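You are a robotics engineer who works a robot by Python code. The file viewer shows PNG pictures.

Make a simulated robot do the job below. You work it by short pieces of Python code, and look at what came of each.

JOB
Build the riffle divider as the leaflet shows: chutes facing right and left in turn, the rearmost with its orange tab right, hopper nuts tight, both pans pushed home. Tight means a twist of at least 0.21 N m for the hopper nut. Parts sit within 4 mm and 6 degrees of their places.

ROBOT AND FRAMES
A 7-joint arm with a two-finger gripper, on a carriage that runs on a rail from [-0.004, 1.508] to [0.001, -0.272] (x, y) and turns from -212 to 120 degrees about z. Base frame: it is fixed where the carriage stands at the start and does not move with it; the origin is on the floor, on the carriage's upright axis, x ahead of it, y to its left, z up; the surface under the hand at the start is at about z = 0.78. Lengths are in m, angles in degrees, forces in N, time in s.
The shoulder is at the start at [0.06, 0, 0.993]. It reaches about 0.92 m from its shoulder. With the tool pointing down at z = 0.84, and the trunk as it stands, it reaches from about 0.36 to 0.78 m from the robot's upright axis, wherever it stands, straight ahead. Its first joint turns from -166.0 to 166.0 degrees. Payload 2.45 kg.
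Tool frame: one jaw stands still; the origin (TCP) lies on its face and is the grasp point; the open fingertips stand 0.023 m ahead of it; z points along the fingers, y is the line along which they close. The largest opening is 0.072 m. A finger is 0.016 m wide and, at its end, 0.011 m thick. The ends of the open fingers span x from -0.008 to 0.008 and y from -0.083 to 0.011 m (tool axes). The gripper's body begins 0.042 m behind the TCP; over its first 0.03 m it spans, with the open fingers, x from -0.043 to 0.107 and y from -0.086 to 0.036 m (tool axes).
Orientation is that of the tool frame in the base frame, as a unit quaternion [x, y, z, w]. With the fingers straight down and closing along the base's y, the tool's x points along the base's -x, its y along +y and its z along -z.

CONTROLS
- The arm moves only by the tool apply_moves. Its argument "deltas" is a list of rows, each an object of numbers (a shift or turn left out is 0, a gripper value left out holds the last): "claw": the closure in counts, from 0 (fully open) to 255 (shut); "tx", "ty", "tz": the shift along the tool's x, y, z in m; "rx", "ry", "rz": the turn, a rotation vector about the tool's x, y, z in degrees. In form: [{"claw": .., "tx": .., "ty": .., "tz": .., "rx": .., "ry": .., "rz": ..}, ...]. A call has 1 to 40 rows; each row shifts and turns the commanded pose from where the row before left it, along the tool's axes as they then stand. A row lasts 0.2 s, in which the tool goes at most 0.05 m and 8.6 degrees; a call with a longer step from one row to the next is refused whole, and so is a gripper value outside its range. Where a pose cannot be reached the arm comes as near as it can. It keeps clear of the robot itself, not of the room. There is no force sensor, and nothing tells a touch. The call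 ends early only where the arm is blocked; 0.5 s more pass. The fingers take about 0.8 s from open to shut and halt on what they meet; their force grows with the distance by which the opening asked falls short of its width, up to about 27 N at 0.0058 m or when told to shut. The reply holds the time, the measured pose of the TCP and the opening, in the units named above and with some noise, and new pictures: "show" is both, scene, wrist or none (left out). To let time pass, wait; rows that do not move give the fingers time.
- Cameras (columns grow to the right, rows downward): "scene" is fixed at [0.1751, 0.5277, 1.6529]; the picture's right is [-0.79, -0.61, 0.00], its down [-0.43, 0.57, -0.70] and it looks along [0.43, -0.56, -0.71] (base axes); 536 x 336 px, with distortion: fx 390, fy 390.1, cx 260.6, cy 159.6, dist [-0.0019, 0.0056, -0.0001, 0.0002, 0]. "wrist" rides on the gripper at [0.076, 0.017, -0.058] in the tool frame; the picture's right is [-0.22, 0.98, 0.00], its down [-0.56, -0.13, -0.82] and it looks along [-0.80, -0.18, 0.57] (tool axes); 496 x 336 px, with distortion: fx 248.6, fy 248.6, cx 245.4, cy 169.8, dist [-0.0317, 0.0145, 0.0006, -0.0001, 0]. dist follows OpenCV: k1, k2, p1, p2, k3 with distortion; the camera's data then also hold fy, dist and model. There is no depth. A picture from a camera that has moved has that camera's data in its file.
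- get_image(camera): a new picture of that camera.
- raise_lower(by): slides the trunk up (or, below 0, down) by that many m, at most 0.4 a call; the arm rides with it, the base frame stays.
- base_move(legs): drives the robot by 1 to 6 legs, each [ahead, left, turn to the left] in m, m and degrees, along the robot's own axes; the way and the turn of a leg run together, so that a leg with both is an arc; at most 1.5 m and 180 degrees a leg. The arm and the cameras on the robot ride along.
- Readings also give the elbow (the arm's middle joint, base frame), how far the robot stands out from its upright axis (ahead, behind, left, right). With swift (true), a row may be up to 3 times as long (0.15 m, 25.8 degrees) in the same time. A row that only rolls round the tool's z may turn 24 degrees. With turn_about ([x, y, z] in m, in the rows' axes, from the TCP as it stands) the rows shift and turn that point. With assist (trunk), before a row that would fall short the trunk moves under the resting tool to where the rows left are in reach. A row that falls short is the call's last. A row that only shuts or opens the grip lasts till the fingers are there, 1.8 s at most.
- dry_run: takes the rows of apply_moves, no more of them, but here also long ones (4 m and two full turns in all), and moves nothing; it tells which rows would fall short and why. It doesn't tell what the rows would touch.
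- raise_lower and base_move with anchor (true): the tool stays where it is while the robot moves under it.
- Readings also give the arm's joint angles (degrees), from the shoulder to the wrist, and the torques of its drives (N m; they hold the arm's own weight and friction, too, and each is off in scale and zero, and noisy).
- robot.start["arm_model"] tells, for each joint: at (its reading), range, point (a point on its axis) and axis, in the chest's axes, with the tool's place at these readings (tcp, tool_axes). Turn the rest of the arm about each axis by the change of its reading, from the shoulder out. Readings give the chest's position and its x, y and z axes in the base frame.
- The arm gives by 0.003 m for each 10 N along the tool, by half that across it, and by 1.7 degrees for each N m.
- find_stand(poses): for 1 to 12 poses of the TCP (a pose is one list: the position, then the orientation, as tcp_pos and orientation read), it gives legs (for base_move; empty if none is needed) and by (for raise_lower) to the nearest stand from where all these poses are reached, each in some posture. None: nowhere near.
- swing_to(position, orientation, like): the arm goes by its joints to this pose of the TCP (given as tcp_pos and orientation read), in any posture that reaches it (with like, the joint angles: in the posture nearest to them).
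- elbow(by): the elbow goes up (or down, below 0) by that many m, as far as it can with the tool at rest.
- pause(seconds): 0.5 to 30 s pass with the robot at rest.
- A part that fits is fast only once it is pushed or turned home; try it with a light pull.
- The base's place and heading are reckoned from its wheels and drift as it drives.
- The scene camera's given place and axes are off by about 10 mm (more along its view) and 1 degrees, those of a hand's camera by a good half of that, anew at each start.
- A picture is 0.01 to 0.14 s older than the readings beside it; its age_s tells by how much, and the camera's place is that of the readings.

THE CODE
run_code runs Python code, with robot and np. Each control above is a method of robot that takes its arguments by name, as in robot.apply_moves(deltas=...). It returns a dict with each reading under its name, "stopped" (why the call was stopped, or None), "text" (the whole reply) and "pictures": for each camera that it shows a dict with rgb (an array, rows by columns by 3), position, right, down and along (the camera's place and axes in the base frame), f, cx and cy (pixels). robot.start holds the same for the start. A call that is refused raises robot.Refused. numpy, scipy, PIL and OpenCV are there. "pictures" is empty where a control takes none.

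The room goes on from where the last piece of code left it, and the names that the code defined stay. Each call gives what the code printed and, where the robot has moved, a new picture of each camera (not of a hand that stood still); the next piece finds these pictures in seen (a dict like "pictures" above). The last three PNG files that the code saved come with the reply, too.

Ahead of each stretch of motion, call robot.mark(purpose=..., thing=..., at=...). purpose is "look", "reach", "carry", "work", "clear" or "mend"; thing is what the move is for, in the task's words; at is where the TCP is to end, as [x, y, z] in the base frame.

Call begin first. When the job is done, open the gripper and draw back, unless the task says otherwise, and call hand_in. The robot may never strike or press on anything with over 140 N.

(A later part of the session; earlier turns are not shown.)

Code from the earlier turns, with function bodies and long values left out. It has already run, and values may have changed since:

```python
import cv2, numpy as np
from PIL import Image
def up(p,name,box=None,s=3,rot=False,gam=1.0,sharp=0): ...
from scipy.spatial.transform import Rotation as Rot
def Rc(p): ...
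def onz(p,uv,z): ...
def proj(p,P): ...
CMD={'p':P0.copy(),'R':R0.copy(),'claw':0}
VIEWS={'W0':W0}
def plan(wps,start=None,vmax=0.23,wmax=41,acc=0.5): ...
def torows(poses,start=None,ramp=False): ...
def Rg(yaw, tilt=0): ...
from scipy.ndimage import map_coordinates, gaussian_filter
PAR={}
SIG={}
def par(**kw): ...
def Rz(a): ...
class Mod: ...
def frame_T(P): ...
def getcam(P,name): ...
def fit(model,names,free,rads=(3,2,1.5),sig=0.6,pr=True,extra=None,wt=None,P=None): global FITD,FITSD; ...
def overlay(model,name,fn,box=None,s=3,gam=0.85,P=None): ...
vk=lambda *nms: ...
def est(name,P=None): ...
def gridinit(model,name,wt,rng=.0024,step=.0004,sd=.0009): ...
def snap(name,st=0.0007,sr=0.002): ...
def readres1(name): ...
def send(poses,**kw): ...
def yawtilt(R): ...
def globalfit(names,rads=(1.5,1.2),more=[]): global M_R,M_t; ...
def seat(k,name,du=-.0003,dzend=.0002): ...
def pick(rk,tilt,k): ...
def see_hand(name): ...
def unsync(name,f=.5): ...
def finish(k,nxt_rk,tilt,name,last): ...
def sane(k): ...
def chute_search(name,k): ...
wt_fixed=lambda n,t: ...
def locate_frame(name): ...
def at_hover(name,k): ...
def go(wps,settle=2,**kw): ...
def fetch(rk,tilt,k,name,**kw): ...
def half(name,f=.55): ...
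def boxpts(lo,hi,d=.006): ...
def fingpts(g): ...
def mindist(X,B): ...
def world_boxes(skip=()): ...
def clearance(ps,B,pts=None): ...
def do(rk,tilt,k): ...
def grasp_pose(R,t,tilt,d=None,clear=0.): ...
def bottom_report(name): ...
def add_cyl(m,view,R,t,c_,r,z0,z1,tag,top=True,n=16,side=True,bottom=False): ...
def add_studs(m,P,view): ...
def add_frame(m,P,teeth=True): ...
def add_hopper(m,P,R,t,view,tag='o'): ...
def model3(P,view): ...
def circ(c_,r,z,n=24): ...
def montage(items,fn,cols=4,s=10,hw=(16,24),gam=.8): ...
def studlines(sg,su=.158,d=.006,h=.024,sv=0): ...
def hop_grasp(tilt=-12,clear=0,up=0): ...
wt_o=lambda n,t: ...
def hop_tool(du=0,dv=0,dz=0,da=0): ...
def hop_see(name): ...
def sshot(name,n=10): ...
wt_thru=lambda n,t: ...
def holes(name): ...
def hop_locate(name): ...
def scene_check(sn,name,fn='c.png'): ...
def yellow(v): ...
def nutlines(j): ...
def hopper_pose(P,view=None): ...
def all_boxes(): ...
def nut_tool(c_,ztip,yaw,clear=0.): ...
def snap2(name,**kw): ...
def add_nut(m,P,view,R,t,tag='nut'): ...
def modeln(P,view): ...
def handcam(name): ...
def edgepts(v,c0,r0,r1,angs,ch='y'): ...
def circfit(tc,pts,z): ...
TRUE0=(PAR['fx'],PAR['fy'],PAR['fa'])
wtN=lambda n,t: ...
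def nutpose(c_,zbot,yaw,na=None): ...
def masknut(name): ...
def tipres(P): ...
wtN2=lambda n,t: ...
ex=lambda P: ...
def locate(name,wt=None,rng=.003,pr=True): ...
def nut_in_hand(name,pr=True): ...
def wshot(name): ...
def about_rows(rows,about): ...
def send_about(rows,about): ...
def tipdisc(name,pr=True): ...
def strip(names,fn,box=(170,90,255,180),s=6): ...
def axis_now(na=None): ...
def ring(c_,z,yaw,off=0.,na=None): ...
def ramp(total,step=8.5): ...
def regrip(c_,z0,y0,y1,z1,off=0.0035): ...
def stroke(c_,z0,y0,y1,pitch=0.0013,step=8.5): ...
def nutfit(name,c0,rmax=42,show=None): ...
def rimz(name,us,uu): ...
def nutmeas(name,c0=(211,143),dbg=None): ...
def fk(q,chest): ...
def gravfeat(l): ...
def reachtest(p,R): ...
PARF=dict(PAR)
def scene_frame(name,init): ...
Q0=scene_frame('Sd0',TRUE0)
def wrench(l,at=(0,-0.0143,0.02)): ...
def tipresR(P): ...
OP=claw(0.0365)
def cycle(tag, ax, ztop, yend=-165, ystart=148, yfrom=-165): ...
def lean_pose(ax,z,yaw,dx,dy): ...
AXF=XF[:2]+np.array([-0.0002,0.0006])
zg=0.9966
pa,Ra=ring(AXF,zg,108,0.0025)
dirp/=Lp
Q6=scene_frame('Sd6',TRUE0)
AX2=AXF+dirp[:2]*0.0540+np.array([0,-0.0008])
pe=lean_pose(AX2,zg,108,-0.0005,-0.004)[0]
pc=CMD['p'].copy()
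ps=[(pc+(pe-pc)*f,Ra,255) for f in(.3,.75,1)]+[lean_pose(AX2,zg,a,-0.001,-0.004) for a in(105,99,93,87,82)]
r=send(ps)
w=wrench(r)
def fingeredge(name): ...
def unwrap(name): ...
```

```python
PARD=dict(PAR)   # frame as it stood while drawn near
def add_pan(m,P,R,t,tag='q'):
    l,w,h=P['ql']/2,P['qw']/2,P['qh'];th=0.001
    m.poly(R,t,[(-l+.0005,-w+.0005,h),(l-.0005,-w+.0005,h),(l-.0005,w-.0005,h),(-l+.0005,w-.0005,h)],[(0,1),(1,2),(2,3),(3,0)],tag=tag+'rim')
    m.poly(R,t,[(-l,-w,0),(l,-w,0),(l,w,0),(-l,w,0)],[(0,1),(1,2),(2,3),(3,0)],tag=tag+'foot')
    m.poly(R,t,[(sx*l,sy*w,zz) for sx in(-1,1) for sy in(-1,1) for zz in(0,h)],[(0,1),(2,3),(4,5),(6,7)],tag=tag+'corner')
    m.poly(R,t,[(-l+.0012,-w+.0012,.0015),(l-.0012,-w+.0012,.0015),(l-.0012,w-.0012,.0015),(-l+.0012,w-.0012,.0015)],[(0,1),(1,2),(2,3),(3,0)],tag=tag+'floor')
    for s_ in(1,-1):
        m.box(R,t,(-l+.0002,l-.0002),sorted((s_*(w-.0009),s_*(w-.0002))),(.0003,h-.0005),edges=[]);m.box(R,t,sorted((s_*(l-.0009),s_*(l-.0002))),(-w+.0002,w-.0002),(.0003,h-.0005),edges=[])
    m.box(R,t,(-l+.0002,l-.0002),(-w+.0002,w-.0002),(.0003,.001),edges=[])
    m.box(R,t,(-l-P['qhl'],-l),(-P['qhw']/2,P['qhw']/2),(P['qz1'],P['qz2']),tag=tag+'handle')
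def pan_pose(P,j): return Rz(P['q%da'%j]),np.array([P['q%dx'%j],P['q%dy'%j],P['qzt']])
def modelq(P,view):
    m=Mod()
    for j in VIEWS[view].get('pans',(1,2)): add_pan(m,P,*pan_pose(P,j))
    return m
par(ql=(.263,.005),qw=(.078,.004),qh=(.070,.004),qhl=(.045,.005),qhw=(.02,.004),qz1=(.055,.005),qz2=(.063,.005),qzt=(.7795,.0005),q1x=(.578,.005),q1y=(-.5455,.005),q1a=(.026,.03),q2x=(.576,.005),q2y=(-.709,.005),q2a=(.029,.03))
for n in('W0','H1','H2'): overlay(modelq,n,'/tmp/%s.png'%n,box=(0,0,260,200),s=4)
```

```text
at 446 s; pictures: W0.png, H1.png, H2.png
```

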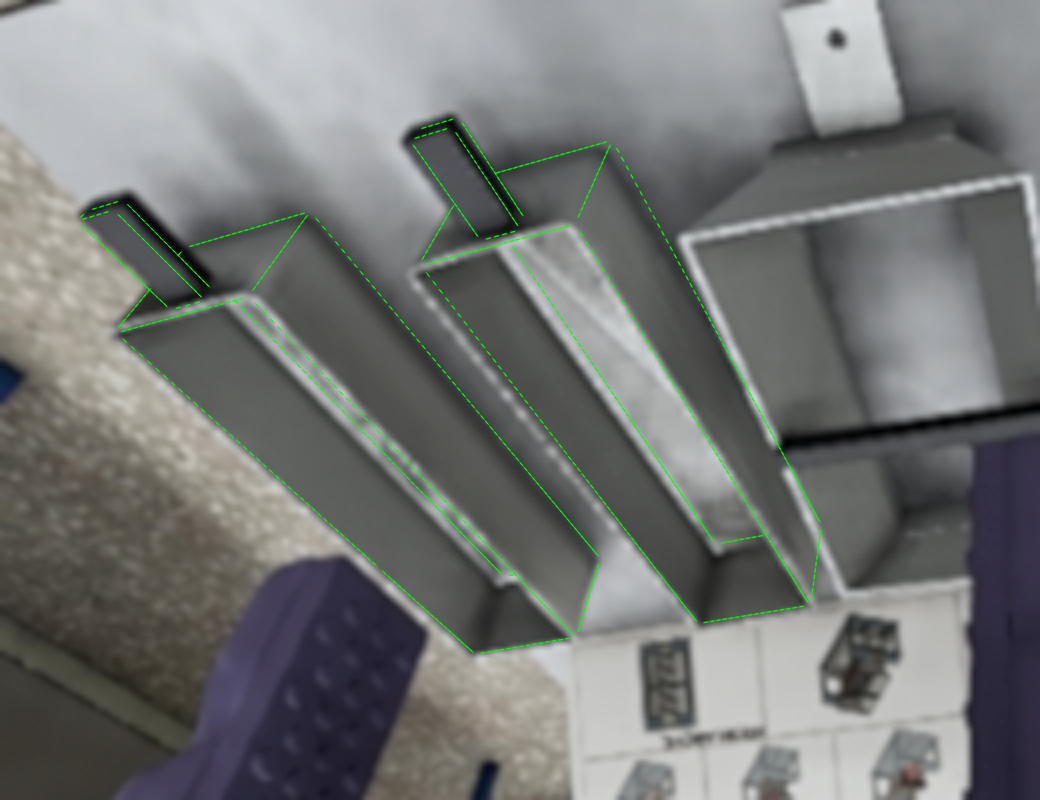

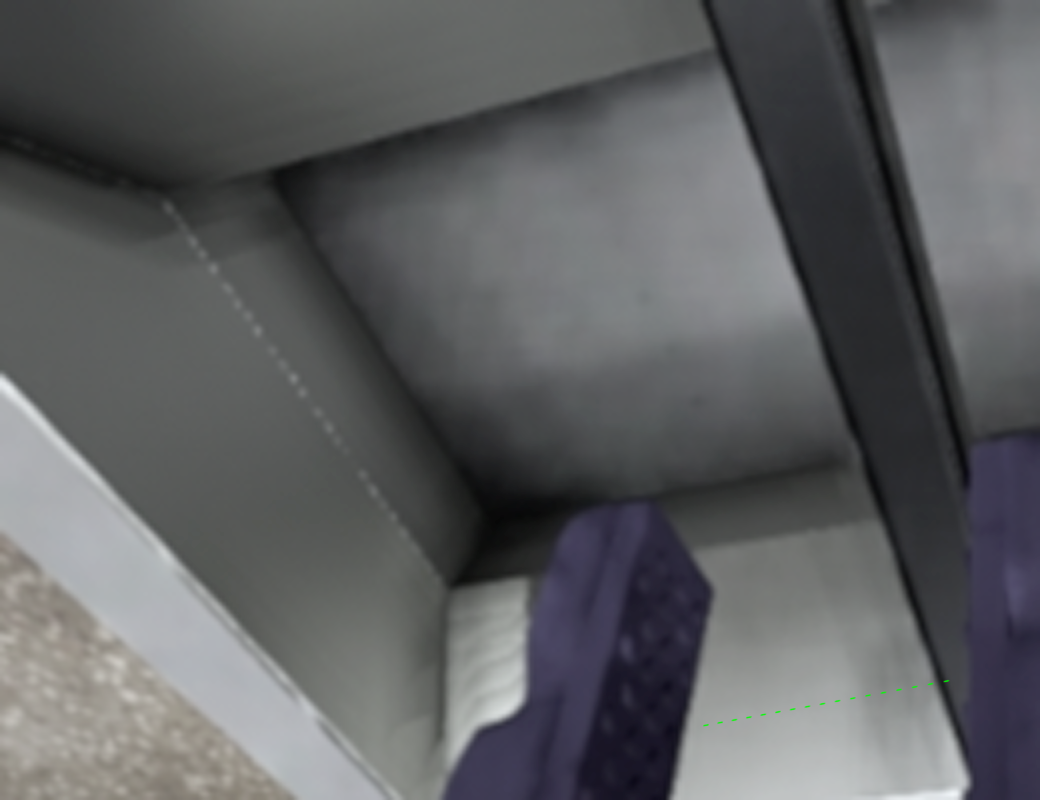

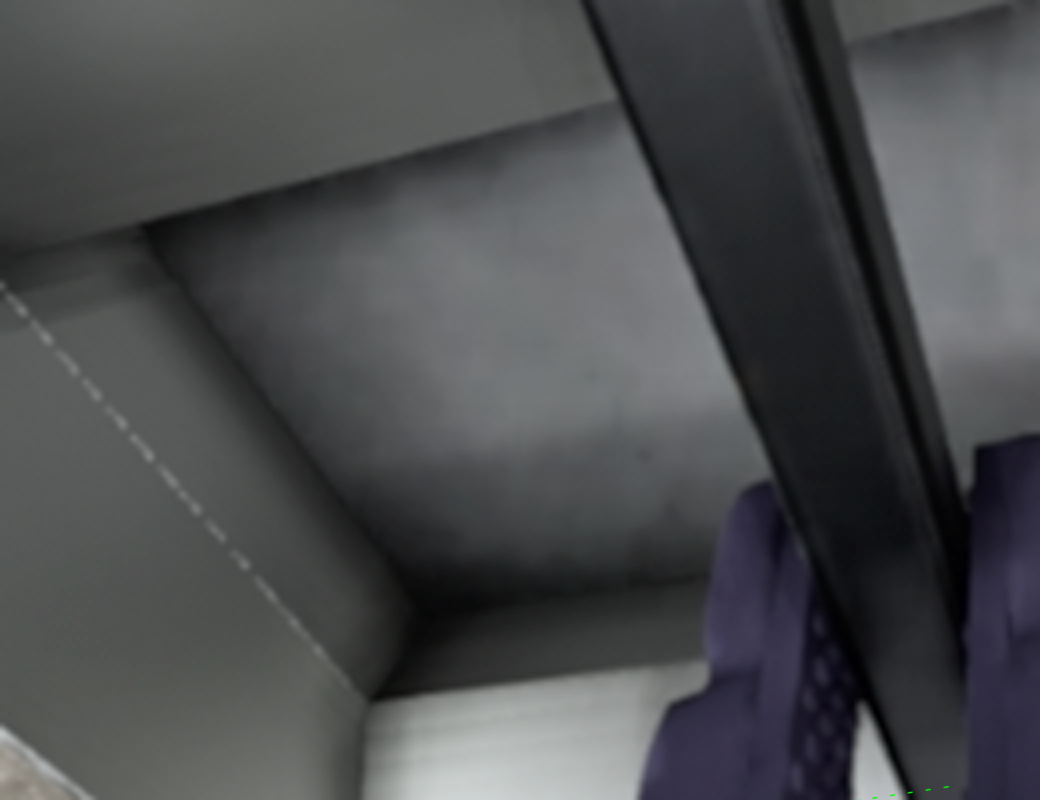

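```python
def bluemask(name):
    v=VIEWS[name];f=cv2.GaussianBlur(v['rgb'].astype(np.float32),(0,0),.8)
    v['mask']=cv2.dilate(((f[...,2]>f[...,0]*1.22)&(f[...,2]>70)).astype(np.uint8),np.ones((5,5),np.uint8))>0
for n in('Sd6','S0','SH6'):bluemask(n)
QK=['ql','qw','qh','qhl','qhw','qz1','qz2','q1x','q1y','q1a','q2x','q2y','q2a']
fit(modelq,['W0','Sd6'],QK,rads=(3,3,2,1.5,1.5),wt=lambda n,t:not(n=='W0' and t=='qfoot') )
print({k:(round(PAR[k],4),round(FITSD[k],4)) for k in QK})
overlay(modelq,'W0','/tmp/a.png',box=(0,10,220,180),s=5);overlay(modelq,'Sd6','/tmp/b.png',box=(320,50,450,150),s=9)
def add_ribs(m,P,view):
    R,t=frame_T(P)
    for vv,ww in((0,P['gw0']),(P['gv'],P['gw']),(-P['gv'],P['gw'])): m.box(R,t,(P['gu1'],P['gu2']),(vv-ww/2,vv+ww/2),(P['zp'],P['zp']+P['gh']),tag='rib')
    m.box(R,t,(P['gu2'],P['gu2']+P['gt']),(-P['gsv'],P['gsv']),(P['zp'],P['zp']+P['gsh']),tag='stop')
def model4(P,view):
    m=model3(P,view);add_ribs(m,P,view);return m
print({k:round(PAR[k],4) for k in('zp','bu','bv','zt','pu1','pu2','pv1','pv2')})
par(gv=(.088,.003),gw=(.003,.001),gw0=(.003,.001),gu1=(-.125,.01),gu2=(.133,.005),gt=(.006,.003),gh=(.006,.003),gsv=(.09,.005),gsh=(.02,.008))
locate('M8e');overlay(model4,'M8e','/tmp/c.png',box=(60,0,400,110),s=4,gam=.7)
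```

```text
[('W0', 339, 0.16), ('Sd6', 123, 0.2)]
{'ql': (np.float64(0.2698), np.float64(0.001)), 'qw': (np.float64(0.0843), np.float64(0.0004)), 'qh': (np.float64(0.0692), np.float64(0.0005)), 'qhl': (np.float64(0.0443), np.float64(0.0007)), 'qhw': (np.float64(0.0229), np.float64(0.0008)), 'qz1': (np.float64(0.0473), np.float64(0.001)), 'qz2': (np.float64(0.0579), np.float64(0.0008)), 'q1x': (np.float64(0.5817), np.float64(0.0006)), 'q1y': (np.float64(-0.5492), np.float64(0.0004)), 'q1a': (np.float64(0.0449), np.float64(0.0028)), 'q2x': (np.float64(0.5782), np.float64(0.0007)), 'q2y': (np.float64(-0.7132), np.float64(0.0005)), 'q2a': (np.float64(0.0168), np.float64(0.0039))}
{'zp': np.float64(0.7865), 'bu': np.float64(0.1737), 'bv': np.float64(0.1096), 'zt': 0.784, 'pu1': np.float64(0.1385), 'pu2': np.float64(0.1606), 'pv1': np.float64(0.0975), 'pv2': np.float64(0.1082)}
[('M8e', 263, 0.24)]
at 446 s; pictures: a.png, b.png, c.png
```

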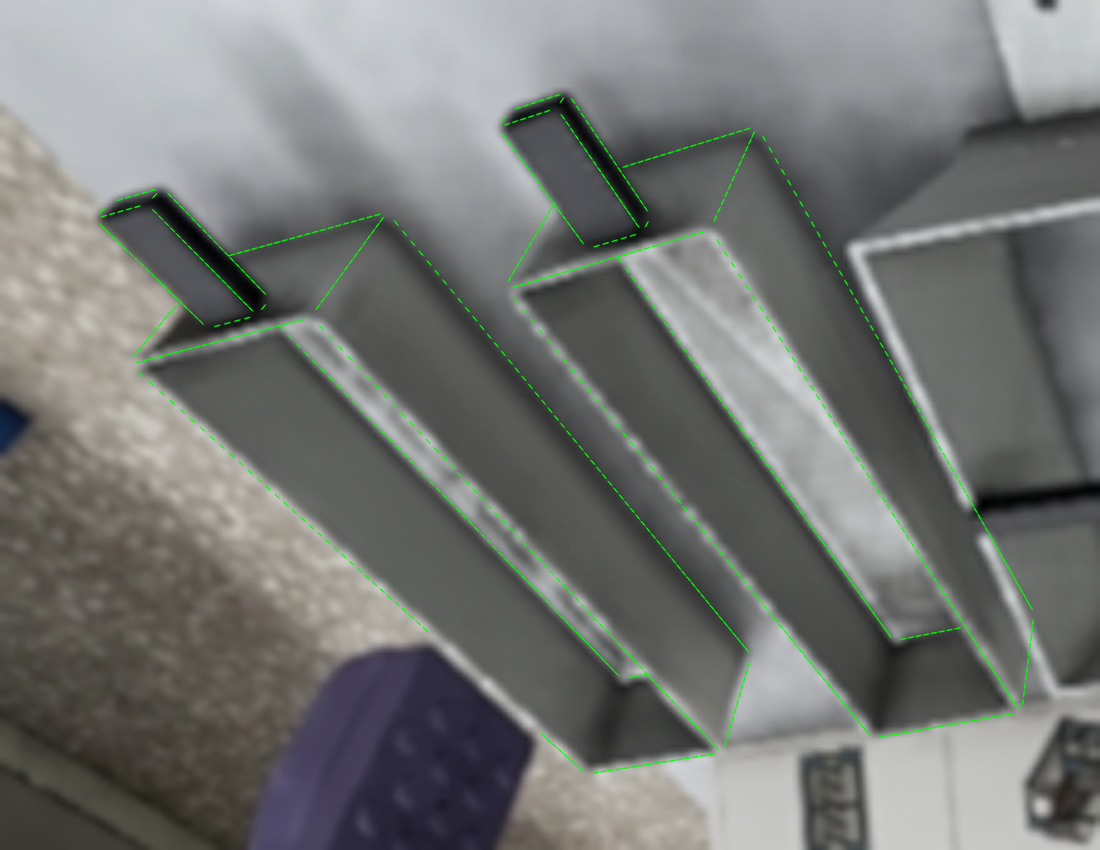

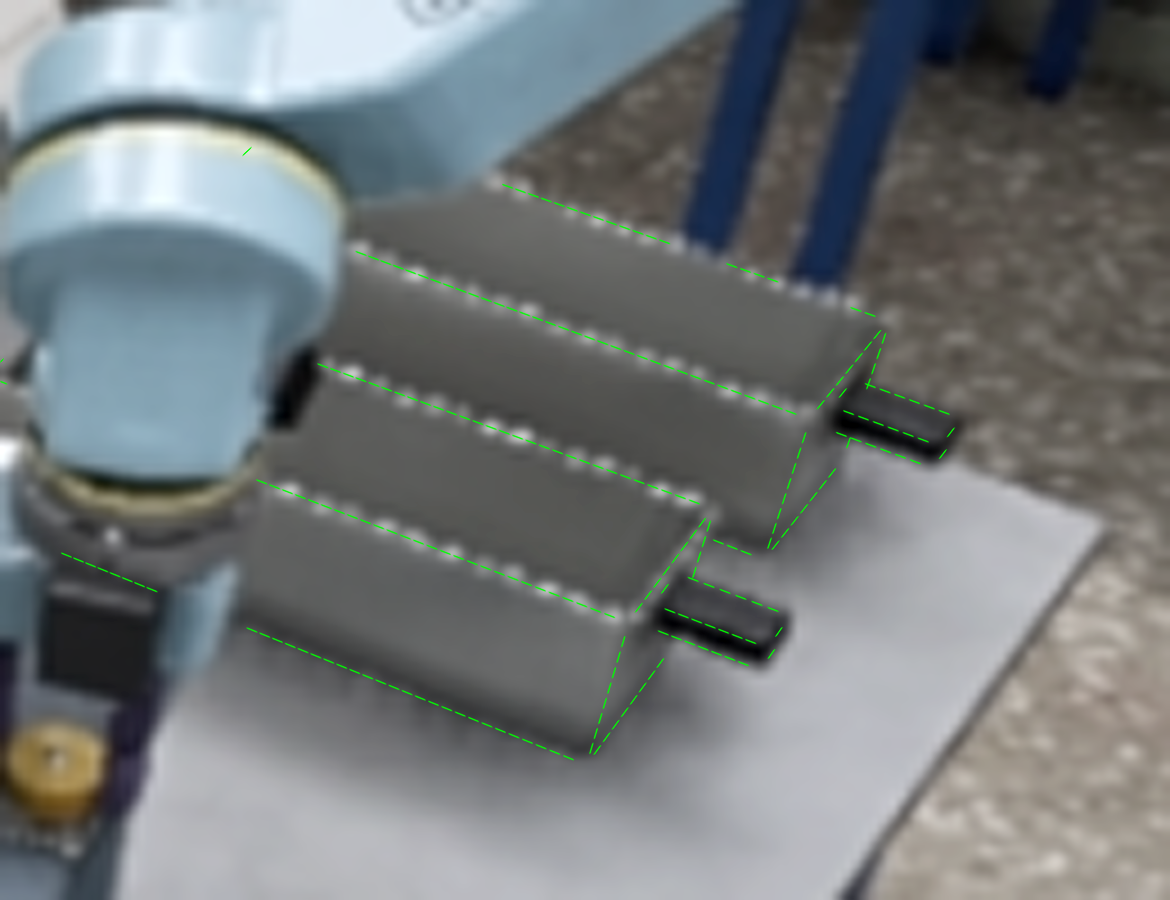

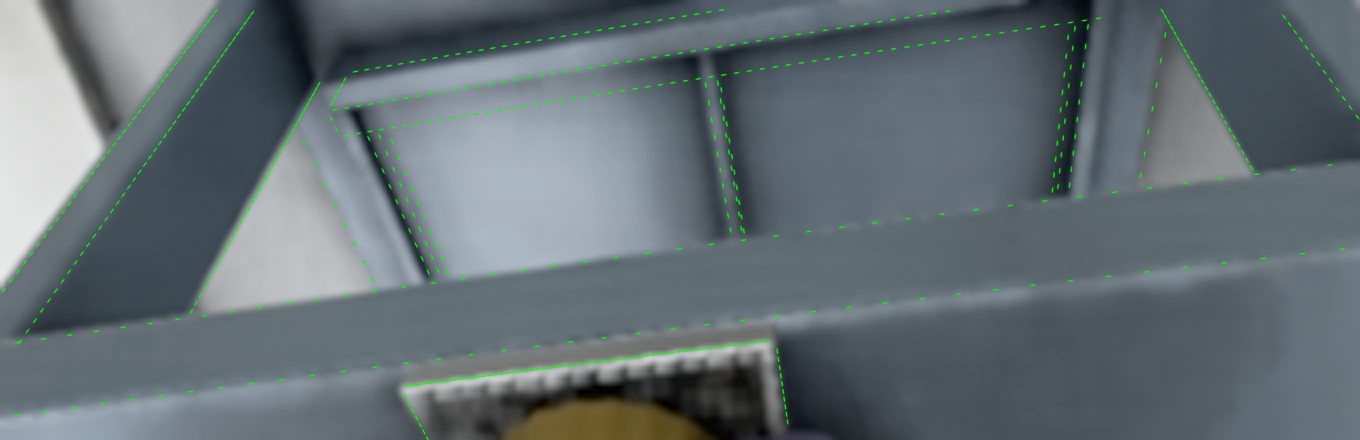

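```python
def model5(P,view):
    fp=VIEWS[view].get('fpose')
    if fp: P=dict(P);P['fx'],P['fy'],P['fa']=fp
    return model4(P,view)
VIEWS['W0']['fpose']=TRUE0
for n in('N9','N12','N14','N18_20'):VIEWS[n]['fpose']=(PARF['fx'],PARF['fy'],PARF['fa'])
for n in('M6','M7e','M8e','M9e','M10','M12','M13','M14','M15'):VIEWS[n]['fpose']=(PARD['fx'],PARD['fy'],PARD['fa'])
wtF=lambda n,t:t in('beam','post','plate','oear')
RV=['N9','N12','N14','N18_20','M6','M8e','M10','M13','M15']
for n in RV:
    for k in vk(n):PAR[k]=0
    gridinit(model5,n,wtF,rng=.003,sd=.0015);fit(model5,[n],vk(n),rads=(2.5,2,1.5),wt=wtF,extra=readres1(n))
par(gv=(.092,.003),gu2=(.137,.005),gsv=(.094,.004),gsh=(.016,.006),gu1=(-.13,.01))
overlay(model5,'N18_20','/tmp/a.png',box=(0,0,496,130),s=3,gam=.7)
overlay(model5,'M13','/tmp/b.png',box=(130,0,360,130),s=6,gam=.7)
overlay(model5,'W0','/tmp/c.png',box=(270,0,460,170),s=7,gam=.8)
```

```text
[('N9', 286, 0.31)]
[('N12', 301, 0.33)]
[('N14', 278, 0.31)]
[('N18_20', 388, 0.21)]
[('M6', 368, 0.31)]
[('M8e', 403, 0.27)]
[('M10', 343, 0.33)]
[('M13', 304, 0.3)]
[('M15', 296, 0.26)]
at 446 s; pictures: a.png, b.png, c.png
```

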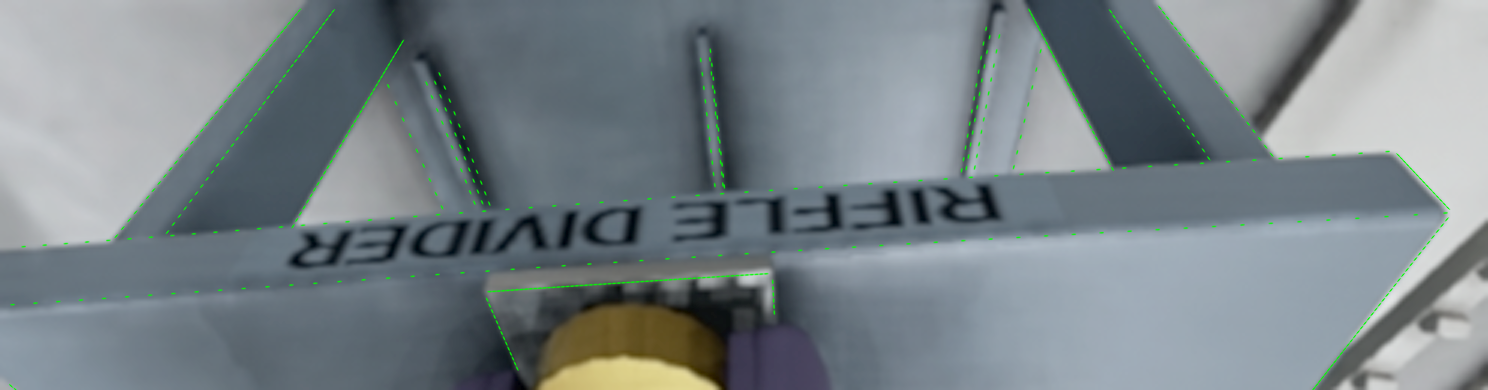

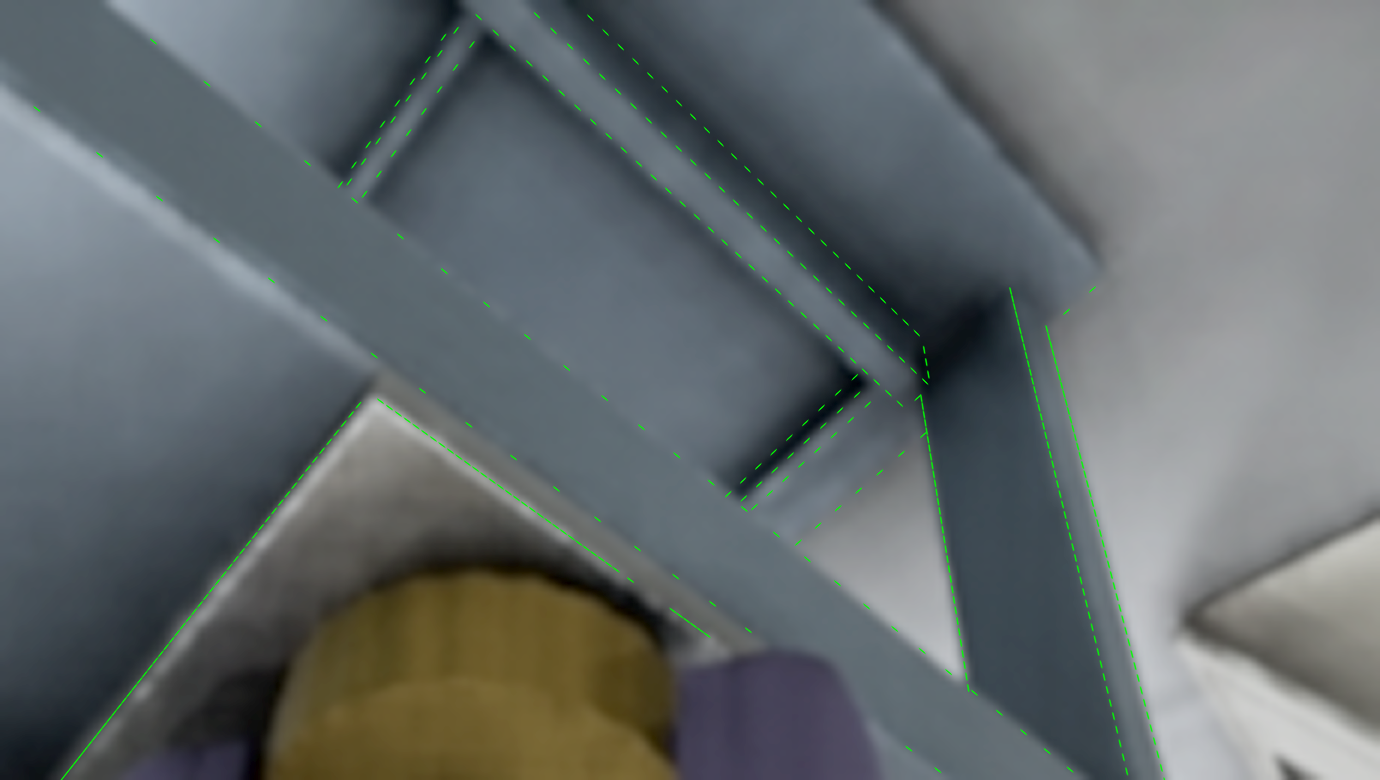

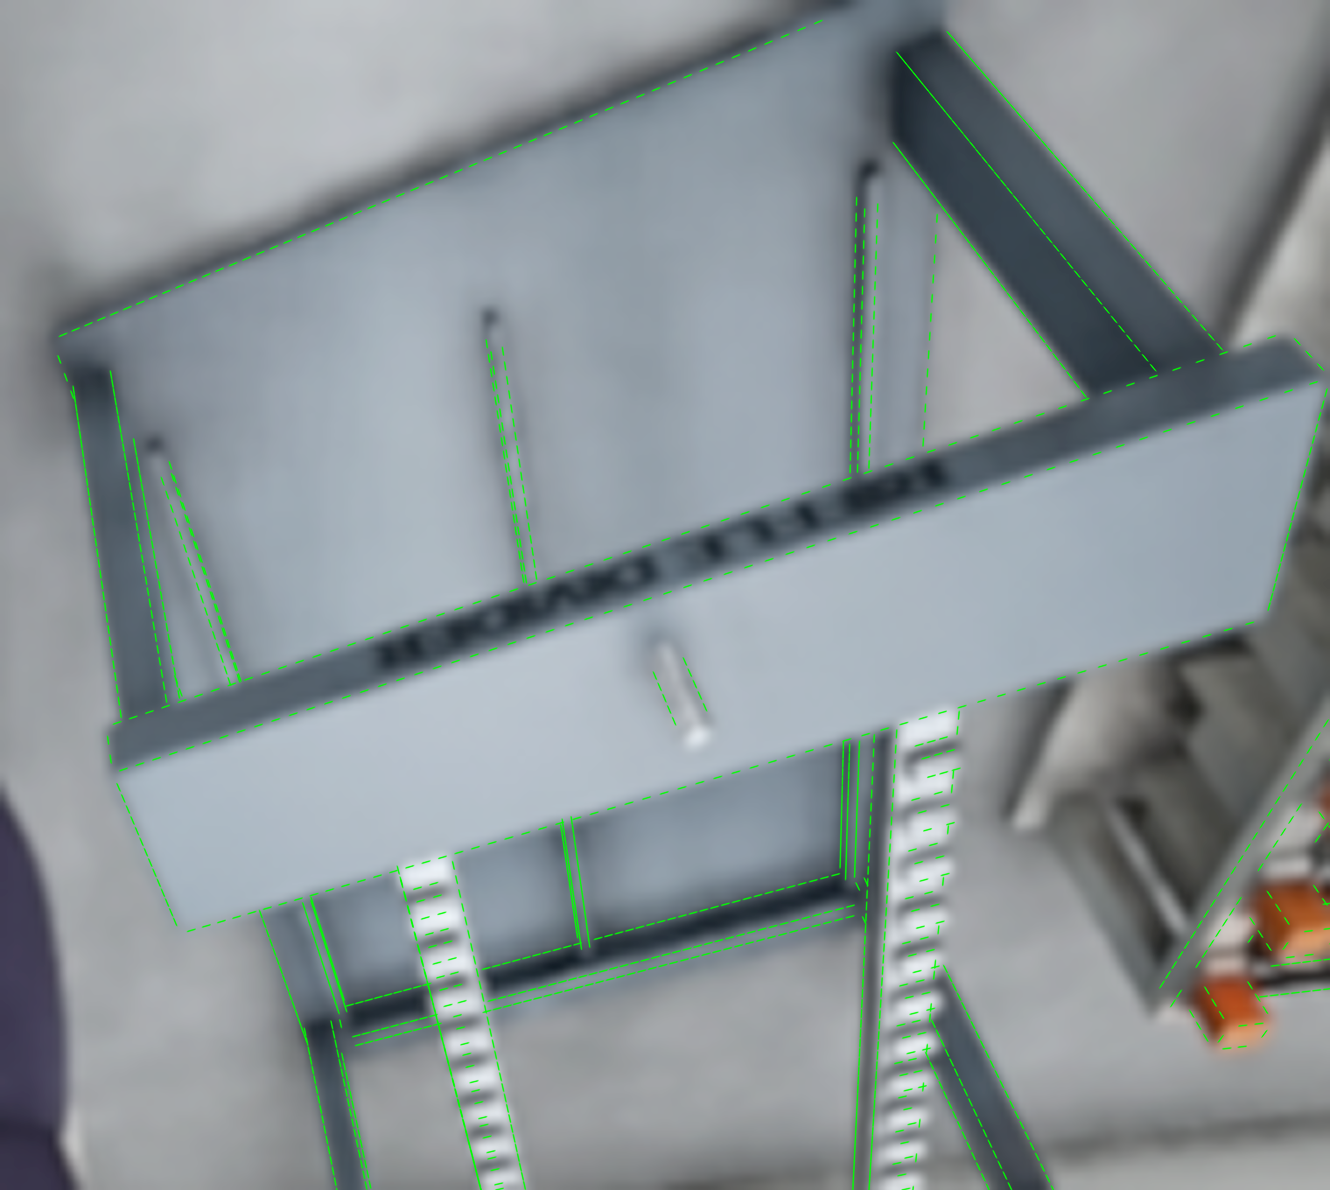

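```python
GK=['gv','gw','gw0','gu2','gt','gh','gsh']
fit(model5,['N18_20','N12','M8e','M10','M13','M15'],GK,rads=(2,1.5,1.5),wt=lambda n,t:t in('rib','stop'))
print({k:(round(PAR[k],4),round(FITSD[k],4)) for k in GK});PAR['gu1']=-0.135
for k in('fx','fy','fa'):PAR[k]=PARF[k]+Q6[k]-Q0[k]
for k,s_ in(('fx',.002),('fy',.002),('fa',.005)): par(**{k:(PAR[k],s_)})
VIEWS['F4']['cp']=VIEWS['F4']['tp'].copy();VIEWS['F4']['cR']=VIEWS['F4']['tR'].copy()
fit(model3,['F4'],vk('F4')+['fx','fy','fa'],rads=(5,4,3,2,1.5),wt=wtF,extra=readres1('F4'));print([round(PAR[k],4) for k in('fx','fy','fa')],est('F4')[0])
overlay(model4,'F4','/tmp/a.png',s=2)
sshot('Sp0');C=getcam(PAR,'Sp0')
for z_ in(.90,.93,.95):print(z_,[np.round(onz(C,np.array(u,float),z_).reshape(3)[:2],3) for u in[(448,195),(392,298),(500,335)]])
up(VIEWS['Sp0'],'/tmp/b.png',box=(340,120,536,336),s=5)
up(VIEWS['N4'],'/tmp/c.png',box=(250,0,496,336),s=3)
```

```text
[('N18_20', 86, 0.29), ('N12', 72, 0.33), ('M8e', 187, 0.18), ('M10', 141, 0.45), ('M13', 119, 0.15), ('M15', 141, 0.15)]
{'gv': (np.float64(0.0923), np.float64(0.0002)), 'gw': (np.float64(0.0039), np.float64(0.0002)), 'gw0': (np.float64(0.003), np.float64(0.0002)), 'gu2': (np.float64(0.1356), np.float64(0.0003)), 'gt': (np.float64(0.0059), np.float64(0.0001)), 'gh': (np.float64(0.0072), np.float64(0.0005)), 'gsh': (np.float64(0.0123), np.float64(0.0007))}
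[('F4', 225, 0.29)]
[np.float64(0.6627), np.float64(-0.1485), np.float64(0.2023)] [ 0.4926 -0.1784  0.9939]
0.9 [array([ 0.179, -0.254]), array([0.175, 0.088]), array([-0.02 ,  0.031])]
0.93 [array([ 0.178, -0.224]), array([0.175, 0.106]), array([-0.013,  0.05 ])]
0.95 [array([ 0.178, -0.203]), array([0.174, 0.118]), array([-0.008,  0.064])]
at 446 s; pictures: a.png, b.png, c.png
```

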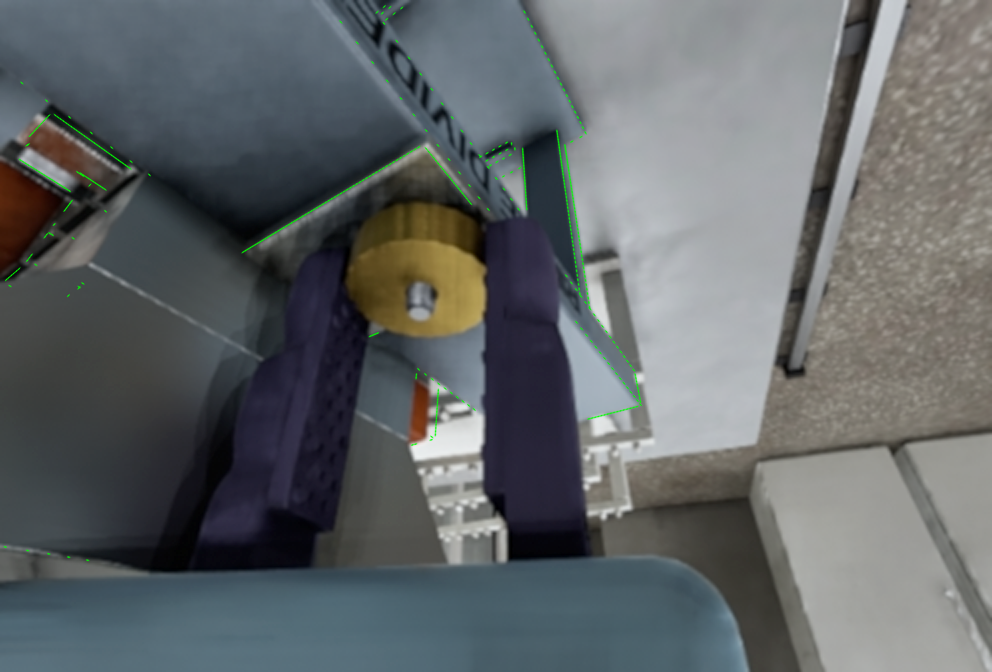

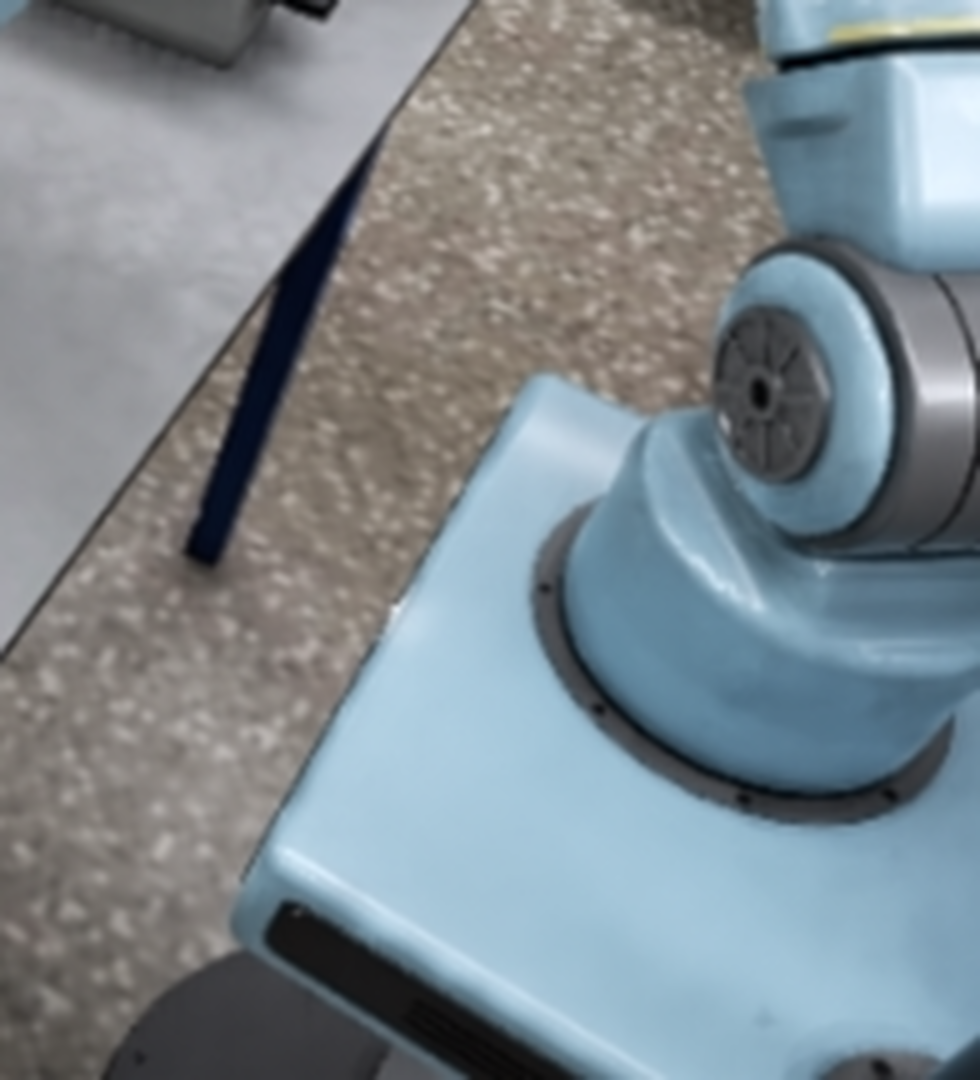

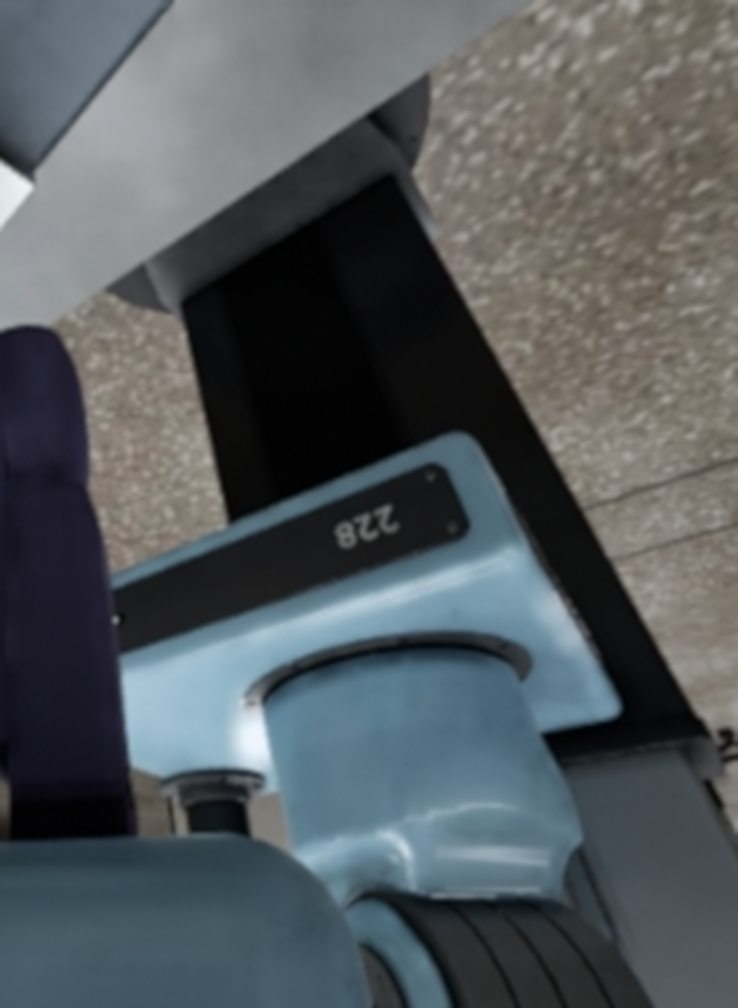

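```python
def pan_boxes(js=(1,2)):
    m=Mod()
    for j in js:add_pan(m,PAR,*pan_pose(PAR,j))
    return m.B
def wall_tool(j,ztcp,gap,along=0.):
    R,t=pan_pose(PAR,j);q=t+R@np.array([along,PAR['qw']/2+gap,0]);return np.array([q[0],q[1],ztcp]),Rg(np.degrees(PAR['q%da'%j]))
CMD['p']=np.array([0.4932,-0.1780,0.9955]);R=CMD['R'];pc=CMD['p'].copy()
ZR=0.7795+0.070
ph,Rh=wall_tool(1,ZR+0.023+0.022,0.012,along=-0.006)
st=dict(p=pc,R=R,claw=OP)
wps=[dict(p=pc+R@[0,0.0035,0]+[0,0,0.005],v=0.05,blend=0.003),dict(p=pc+R@[0,0.004,0]+[0,0,0.026],v=0.1,blend=0.008),dict(p=[0.468,-0.22,1.04],R=Rg(72),blend=0.025),dict(p=[0.50,-0.38,1.01],R=Rg(25),blend=0.06),dict(p=ph+[-0.005,0.005,0.04],R=Rh,blend=0.025),dict(p=ph,R=Rh,v=0.12)]
ps=[(pc,R,OP)]+plan(wps,start=st);B=all_boxes()+pan_boxes();cl=clearance(ps,B);print(len(ps),cl)
d=robot.dry_run(deltas=torows(ps))['text'];print(d,ph)
assert 'every row' in d and min(c[1] for c in cl)>=6 and min(c[0] for c in cl[2:])>=10
robot.mark(purpose='clear',thing='front hopper nut',at=[float(x) for x in pc]);send(ps[:1])
robot.mark(purpose='reach',thing='first pan',at=[float(x) for x in ph]);send(ps[1:]+[ps[-1]]*2)
snap('P1');VIEWS['P1']['pans']=(1,2);overlay(modelq,'P1','/tmp/a.png',s=3)
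```

```text
16 [(6, 4), (14, 7), (33, 10), (45, 29), (47, 40), (45, 47), (54, 45), (66, 47), (73, 54), (77, 71), (95, 99), (120, 105), (143, 80), (120, 58), (97, 35), (88, 26)]
every row is in reach [ 0.5733 -0.4953  0.8945]
Traceback (most recent call last):
  File "code145", line 14, in <module>
    assert 'every row' in d and min(c[1] for c in cl)>=6 and min(c[0] for c in cl[2:])>=10
           ^^^^^^^^^^^^^^^^^^^^^^^^^^^^^^^^^^^^^^^^^^^^^^^^^^^^^^^^^^^^^^^^^^^^^^^^^^^^^^^
AssertionError
at 446 s; pictures: scene, wrist
```

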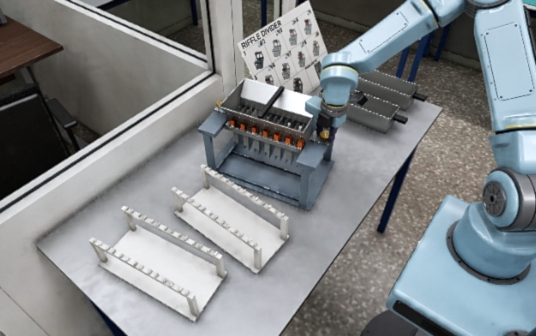

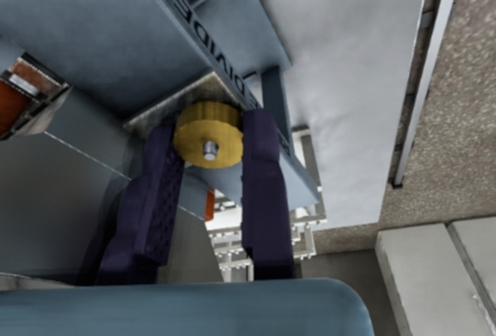

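```python
robot.mark(purpose='clear',thing='front hopper nut',at=[float(x) for x in pc]);send(ps[:1])
robot.mark(purpose='reach',thing='first pan',at=[float(x) for x in ph]);send(ps[1:]+[ps[-1]]*2)
snap('P1');VIEWS['P1']['pans']=(1,2);overlay(modelq,'P1','/tmp/a.png',s=3)
```

```text
t 446.8 tcp [ 0.4935 -0.1783  0.9952] err mm [ 0.3 -0.3 -0.3] rot err [-0.21  0.42 -0.03] grip 0.0362 stopped None
   q [50.3, 47.5, 61.2, 118.6, -72.5, 59.5, -53.3] tau [-0.9, -20.08, 6.99, -6.36, -0.55, -0.9, -0.04]
t 450.3 tcp [ 0.5766 -0.4946  0.8963] err mm [3.3 0.7 1.8] rot err [-0.11 -0.12 -0.17] grip 0.0362 stopped None
   q [56.1, 67.7, 40.8, 72.4, -64.7, 66.0, -28.0] tau [-0.45, -29.72, 4.9, -4.74, -0.13, -0.14, -0.02]
at 450 s; pictures: scene, wrist, a.png
```

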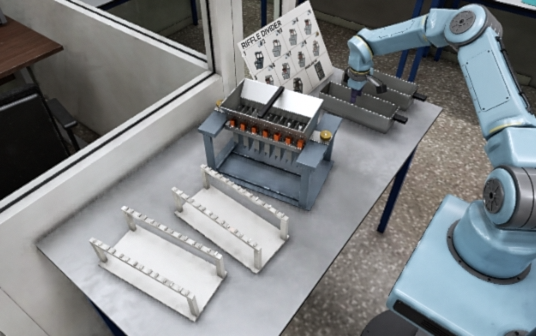

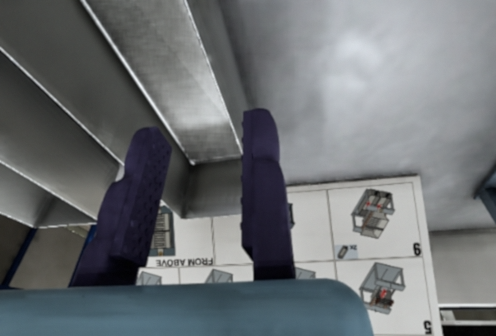

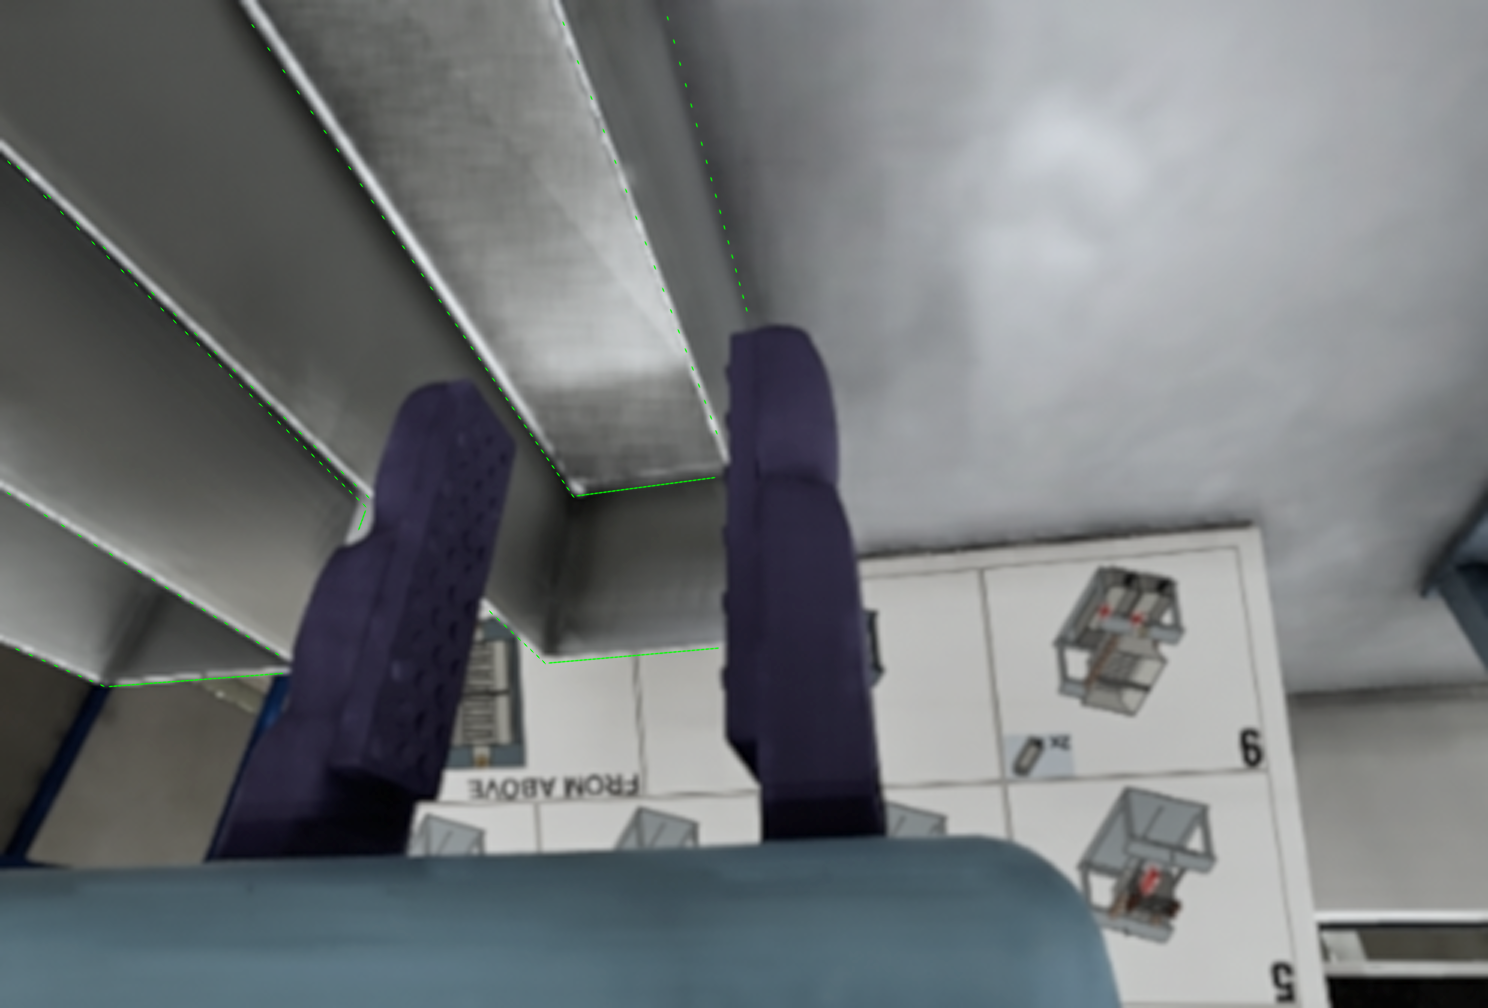

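```python
VIEWS['P1']['cp']=VIEWS['P1']['cp']+[0.002,0.0005,0.001];CMD['p']=CMD['p']+[0.002,0.0005,0.001]
for i in range(2):SIG['P1_%d'%i]=.0016
sshot('Sp1');bluemask('Sp1')
def readres2(name,sx=.0016):
    def f(P):
        p,R=est(name,P);v=VIEWS[name]
        return np.r_[(p-v['tp'])/np.array([sx,sx,.0007]),Rot.from_matrix(R@v['tR'].T).as_rotvec()/.002]
    return f
wtq=lambda n,t:t!='qfoot' or n[0]=='S'
fit(modelq,['W0','Sp1','P1'],QK+vk('P1'),rads=(3,2,1.5,1.5),wt=wtq)
print({k:(round(PAR[k],4),round(FITSD[k],4)) for k in QK},np.round([PAR[k] for k in vk('P1')],4))
overlay(modelq,'P1','/tmp/a.png',box=(0,0,280,240),s=4)
up(VIEWS['P1'],'/tmp/b.png',box=(325,170,435,265),s=10,rot=True,sharp=.8)
```

```text
[('W0', 341, 0.17), ('Sp1', 151, 0.22), ('P1', 164, 0.09)]
{'ql': (np.float64(0.2697), np.float64(0.0009)), 'qw': (np.float64(0.0839), np.float64(0.0002)), 'qh': (np.float64(0.0695), np.float64(0.0003)), 'qhl': (np.float64(0.0444), np.float64(0.0007)), 'qhw': (np.float64(0.0229), np.float64(0.0008)), 'qz1': (np.float64(0.0475), np.float64(0.0009)), 'qz2': (np.float64(0.058), np.float64(0.0007)), 'q1x': (np.float64(0.5817), np.float64(0.0005)), 'q1y': (np.float64(-0.5491), np.float64(0.0003)), 'q1a': (np.float64(0.0451), np.float64(0.0021)), 'q2x': (np.float64(0.5779), np.float64(0.0005)), 'q2y': (np.float64(-0.7129), np.float64(0.0004)), 'q2a': (np.float64(0.0183), np.float64(0.0034))} [-0.0001  0.0002  0.0006 -0.0024 -0.0008 -0.0002]
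at 450 s; pictures: a.png, b.png
```

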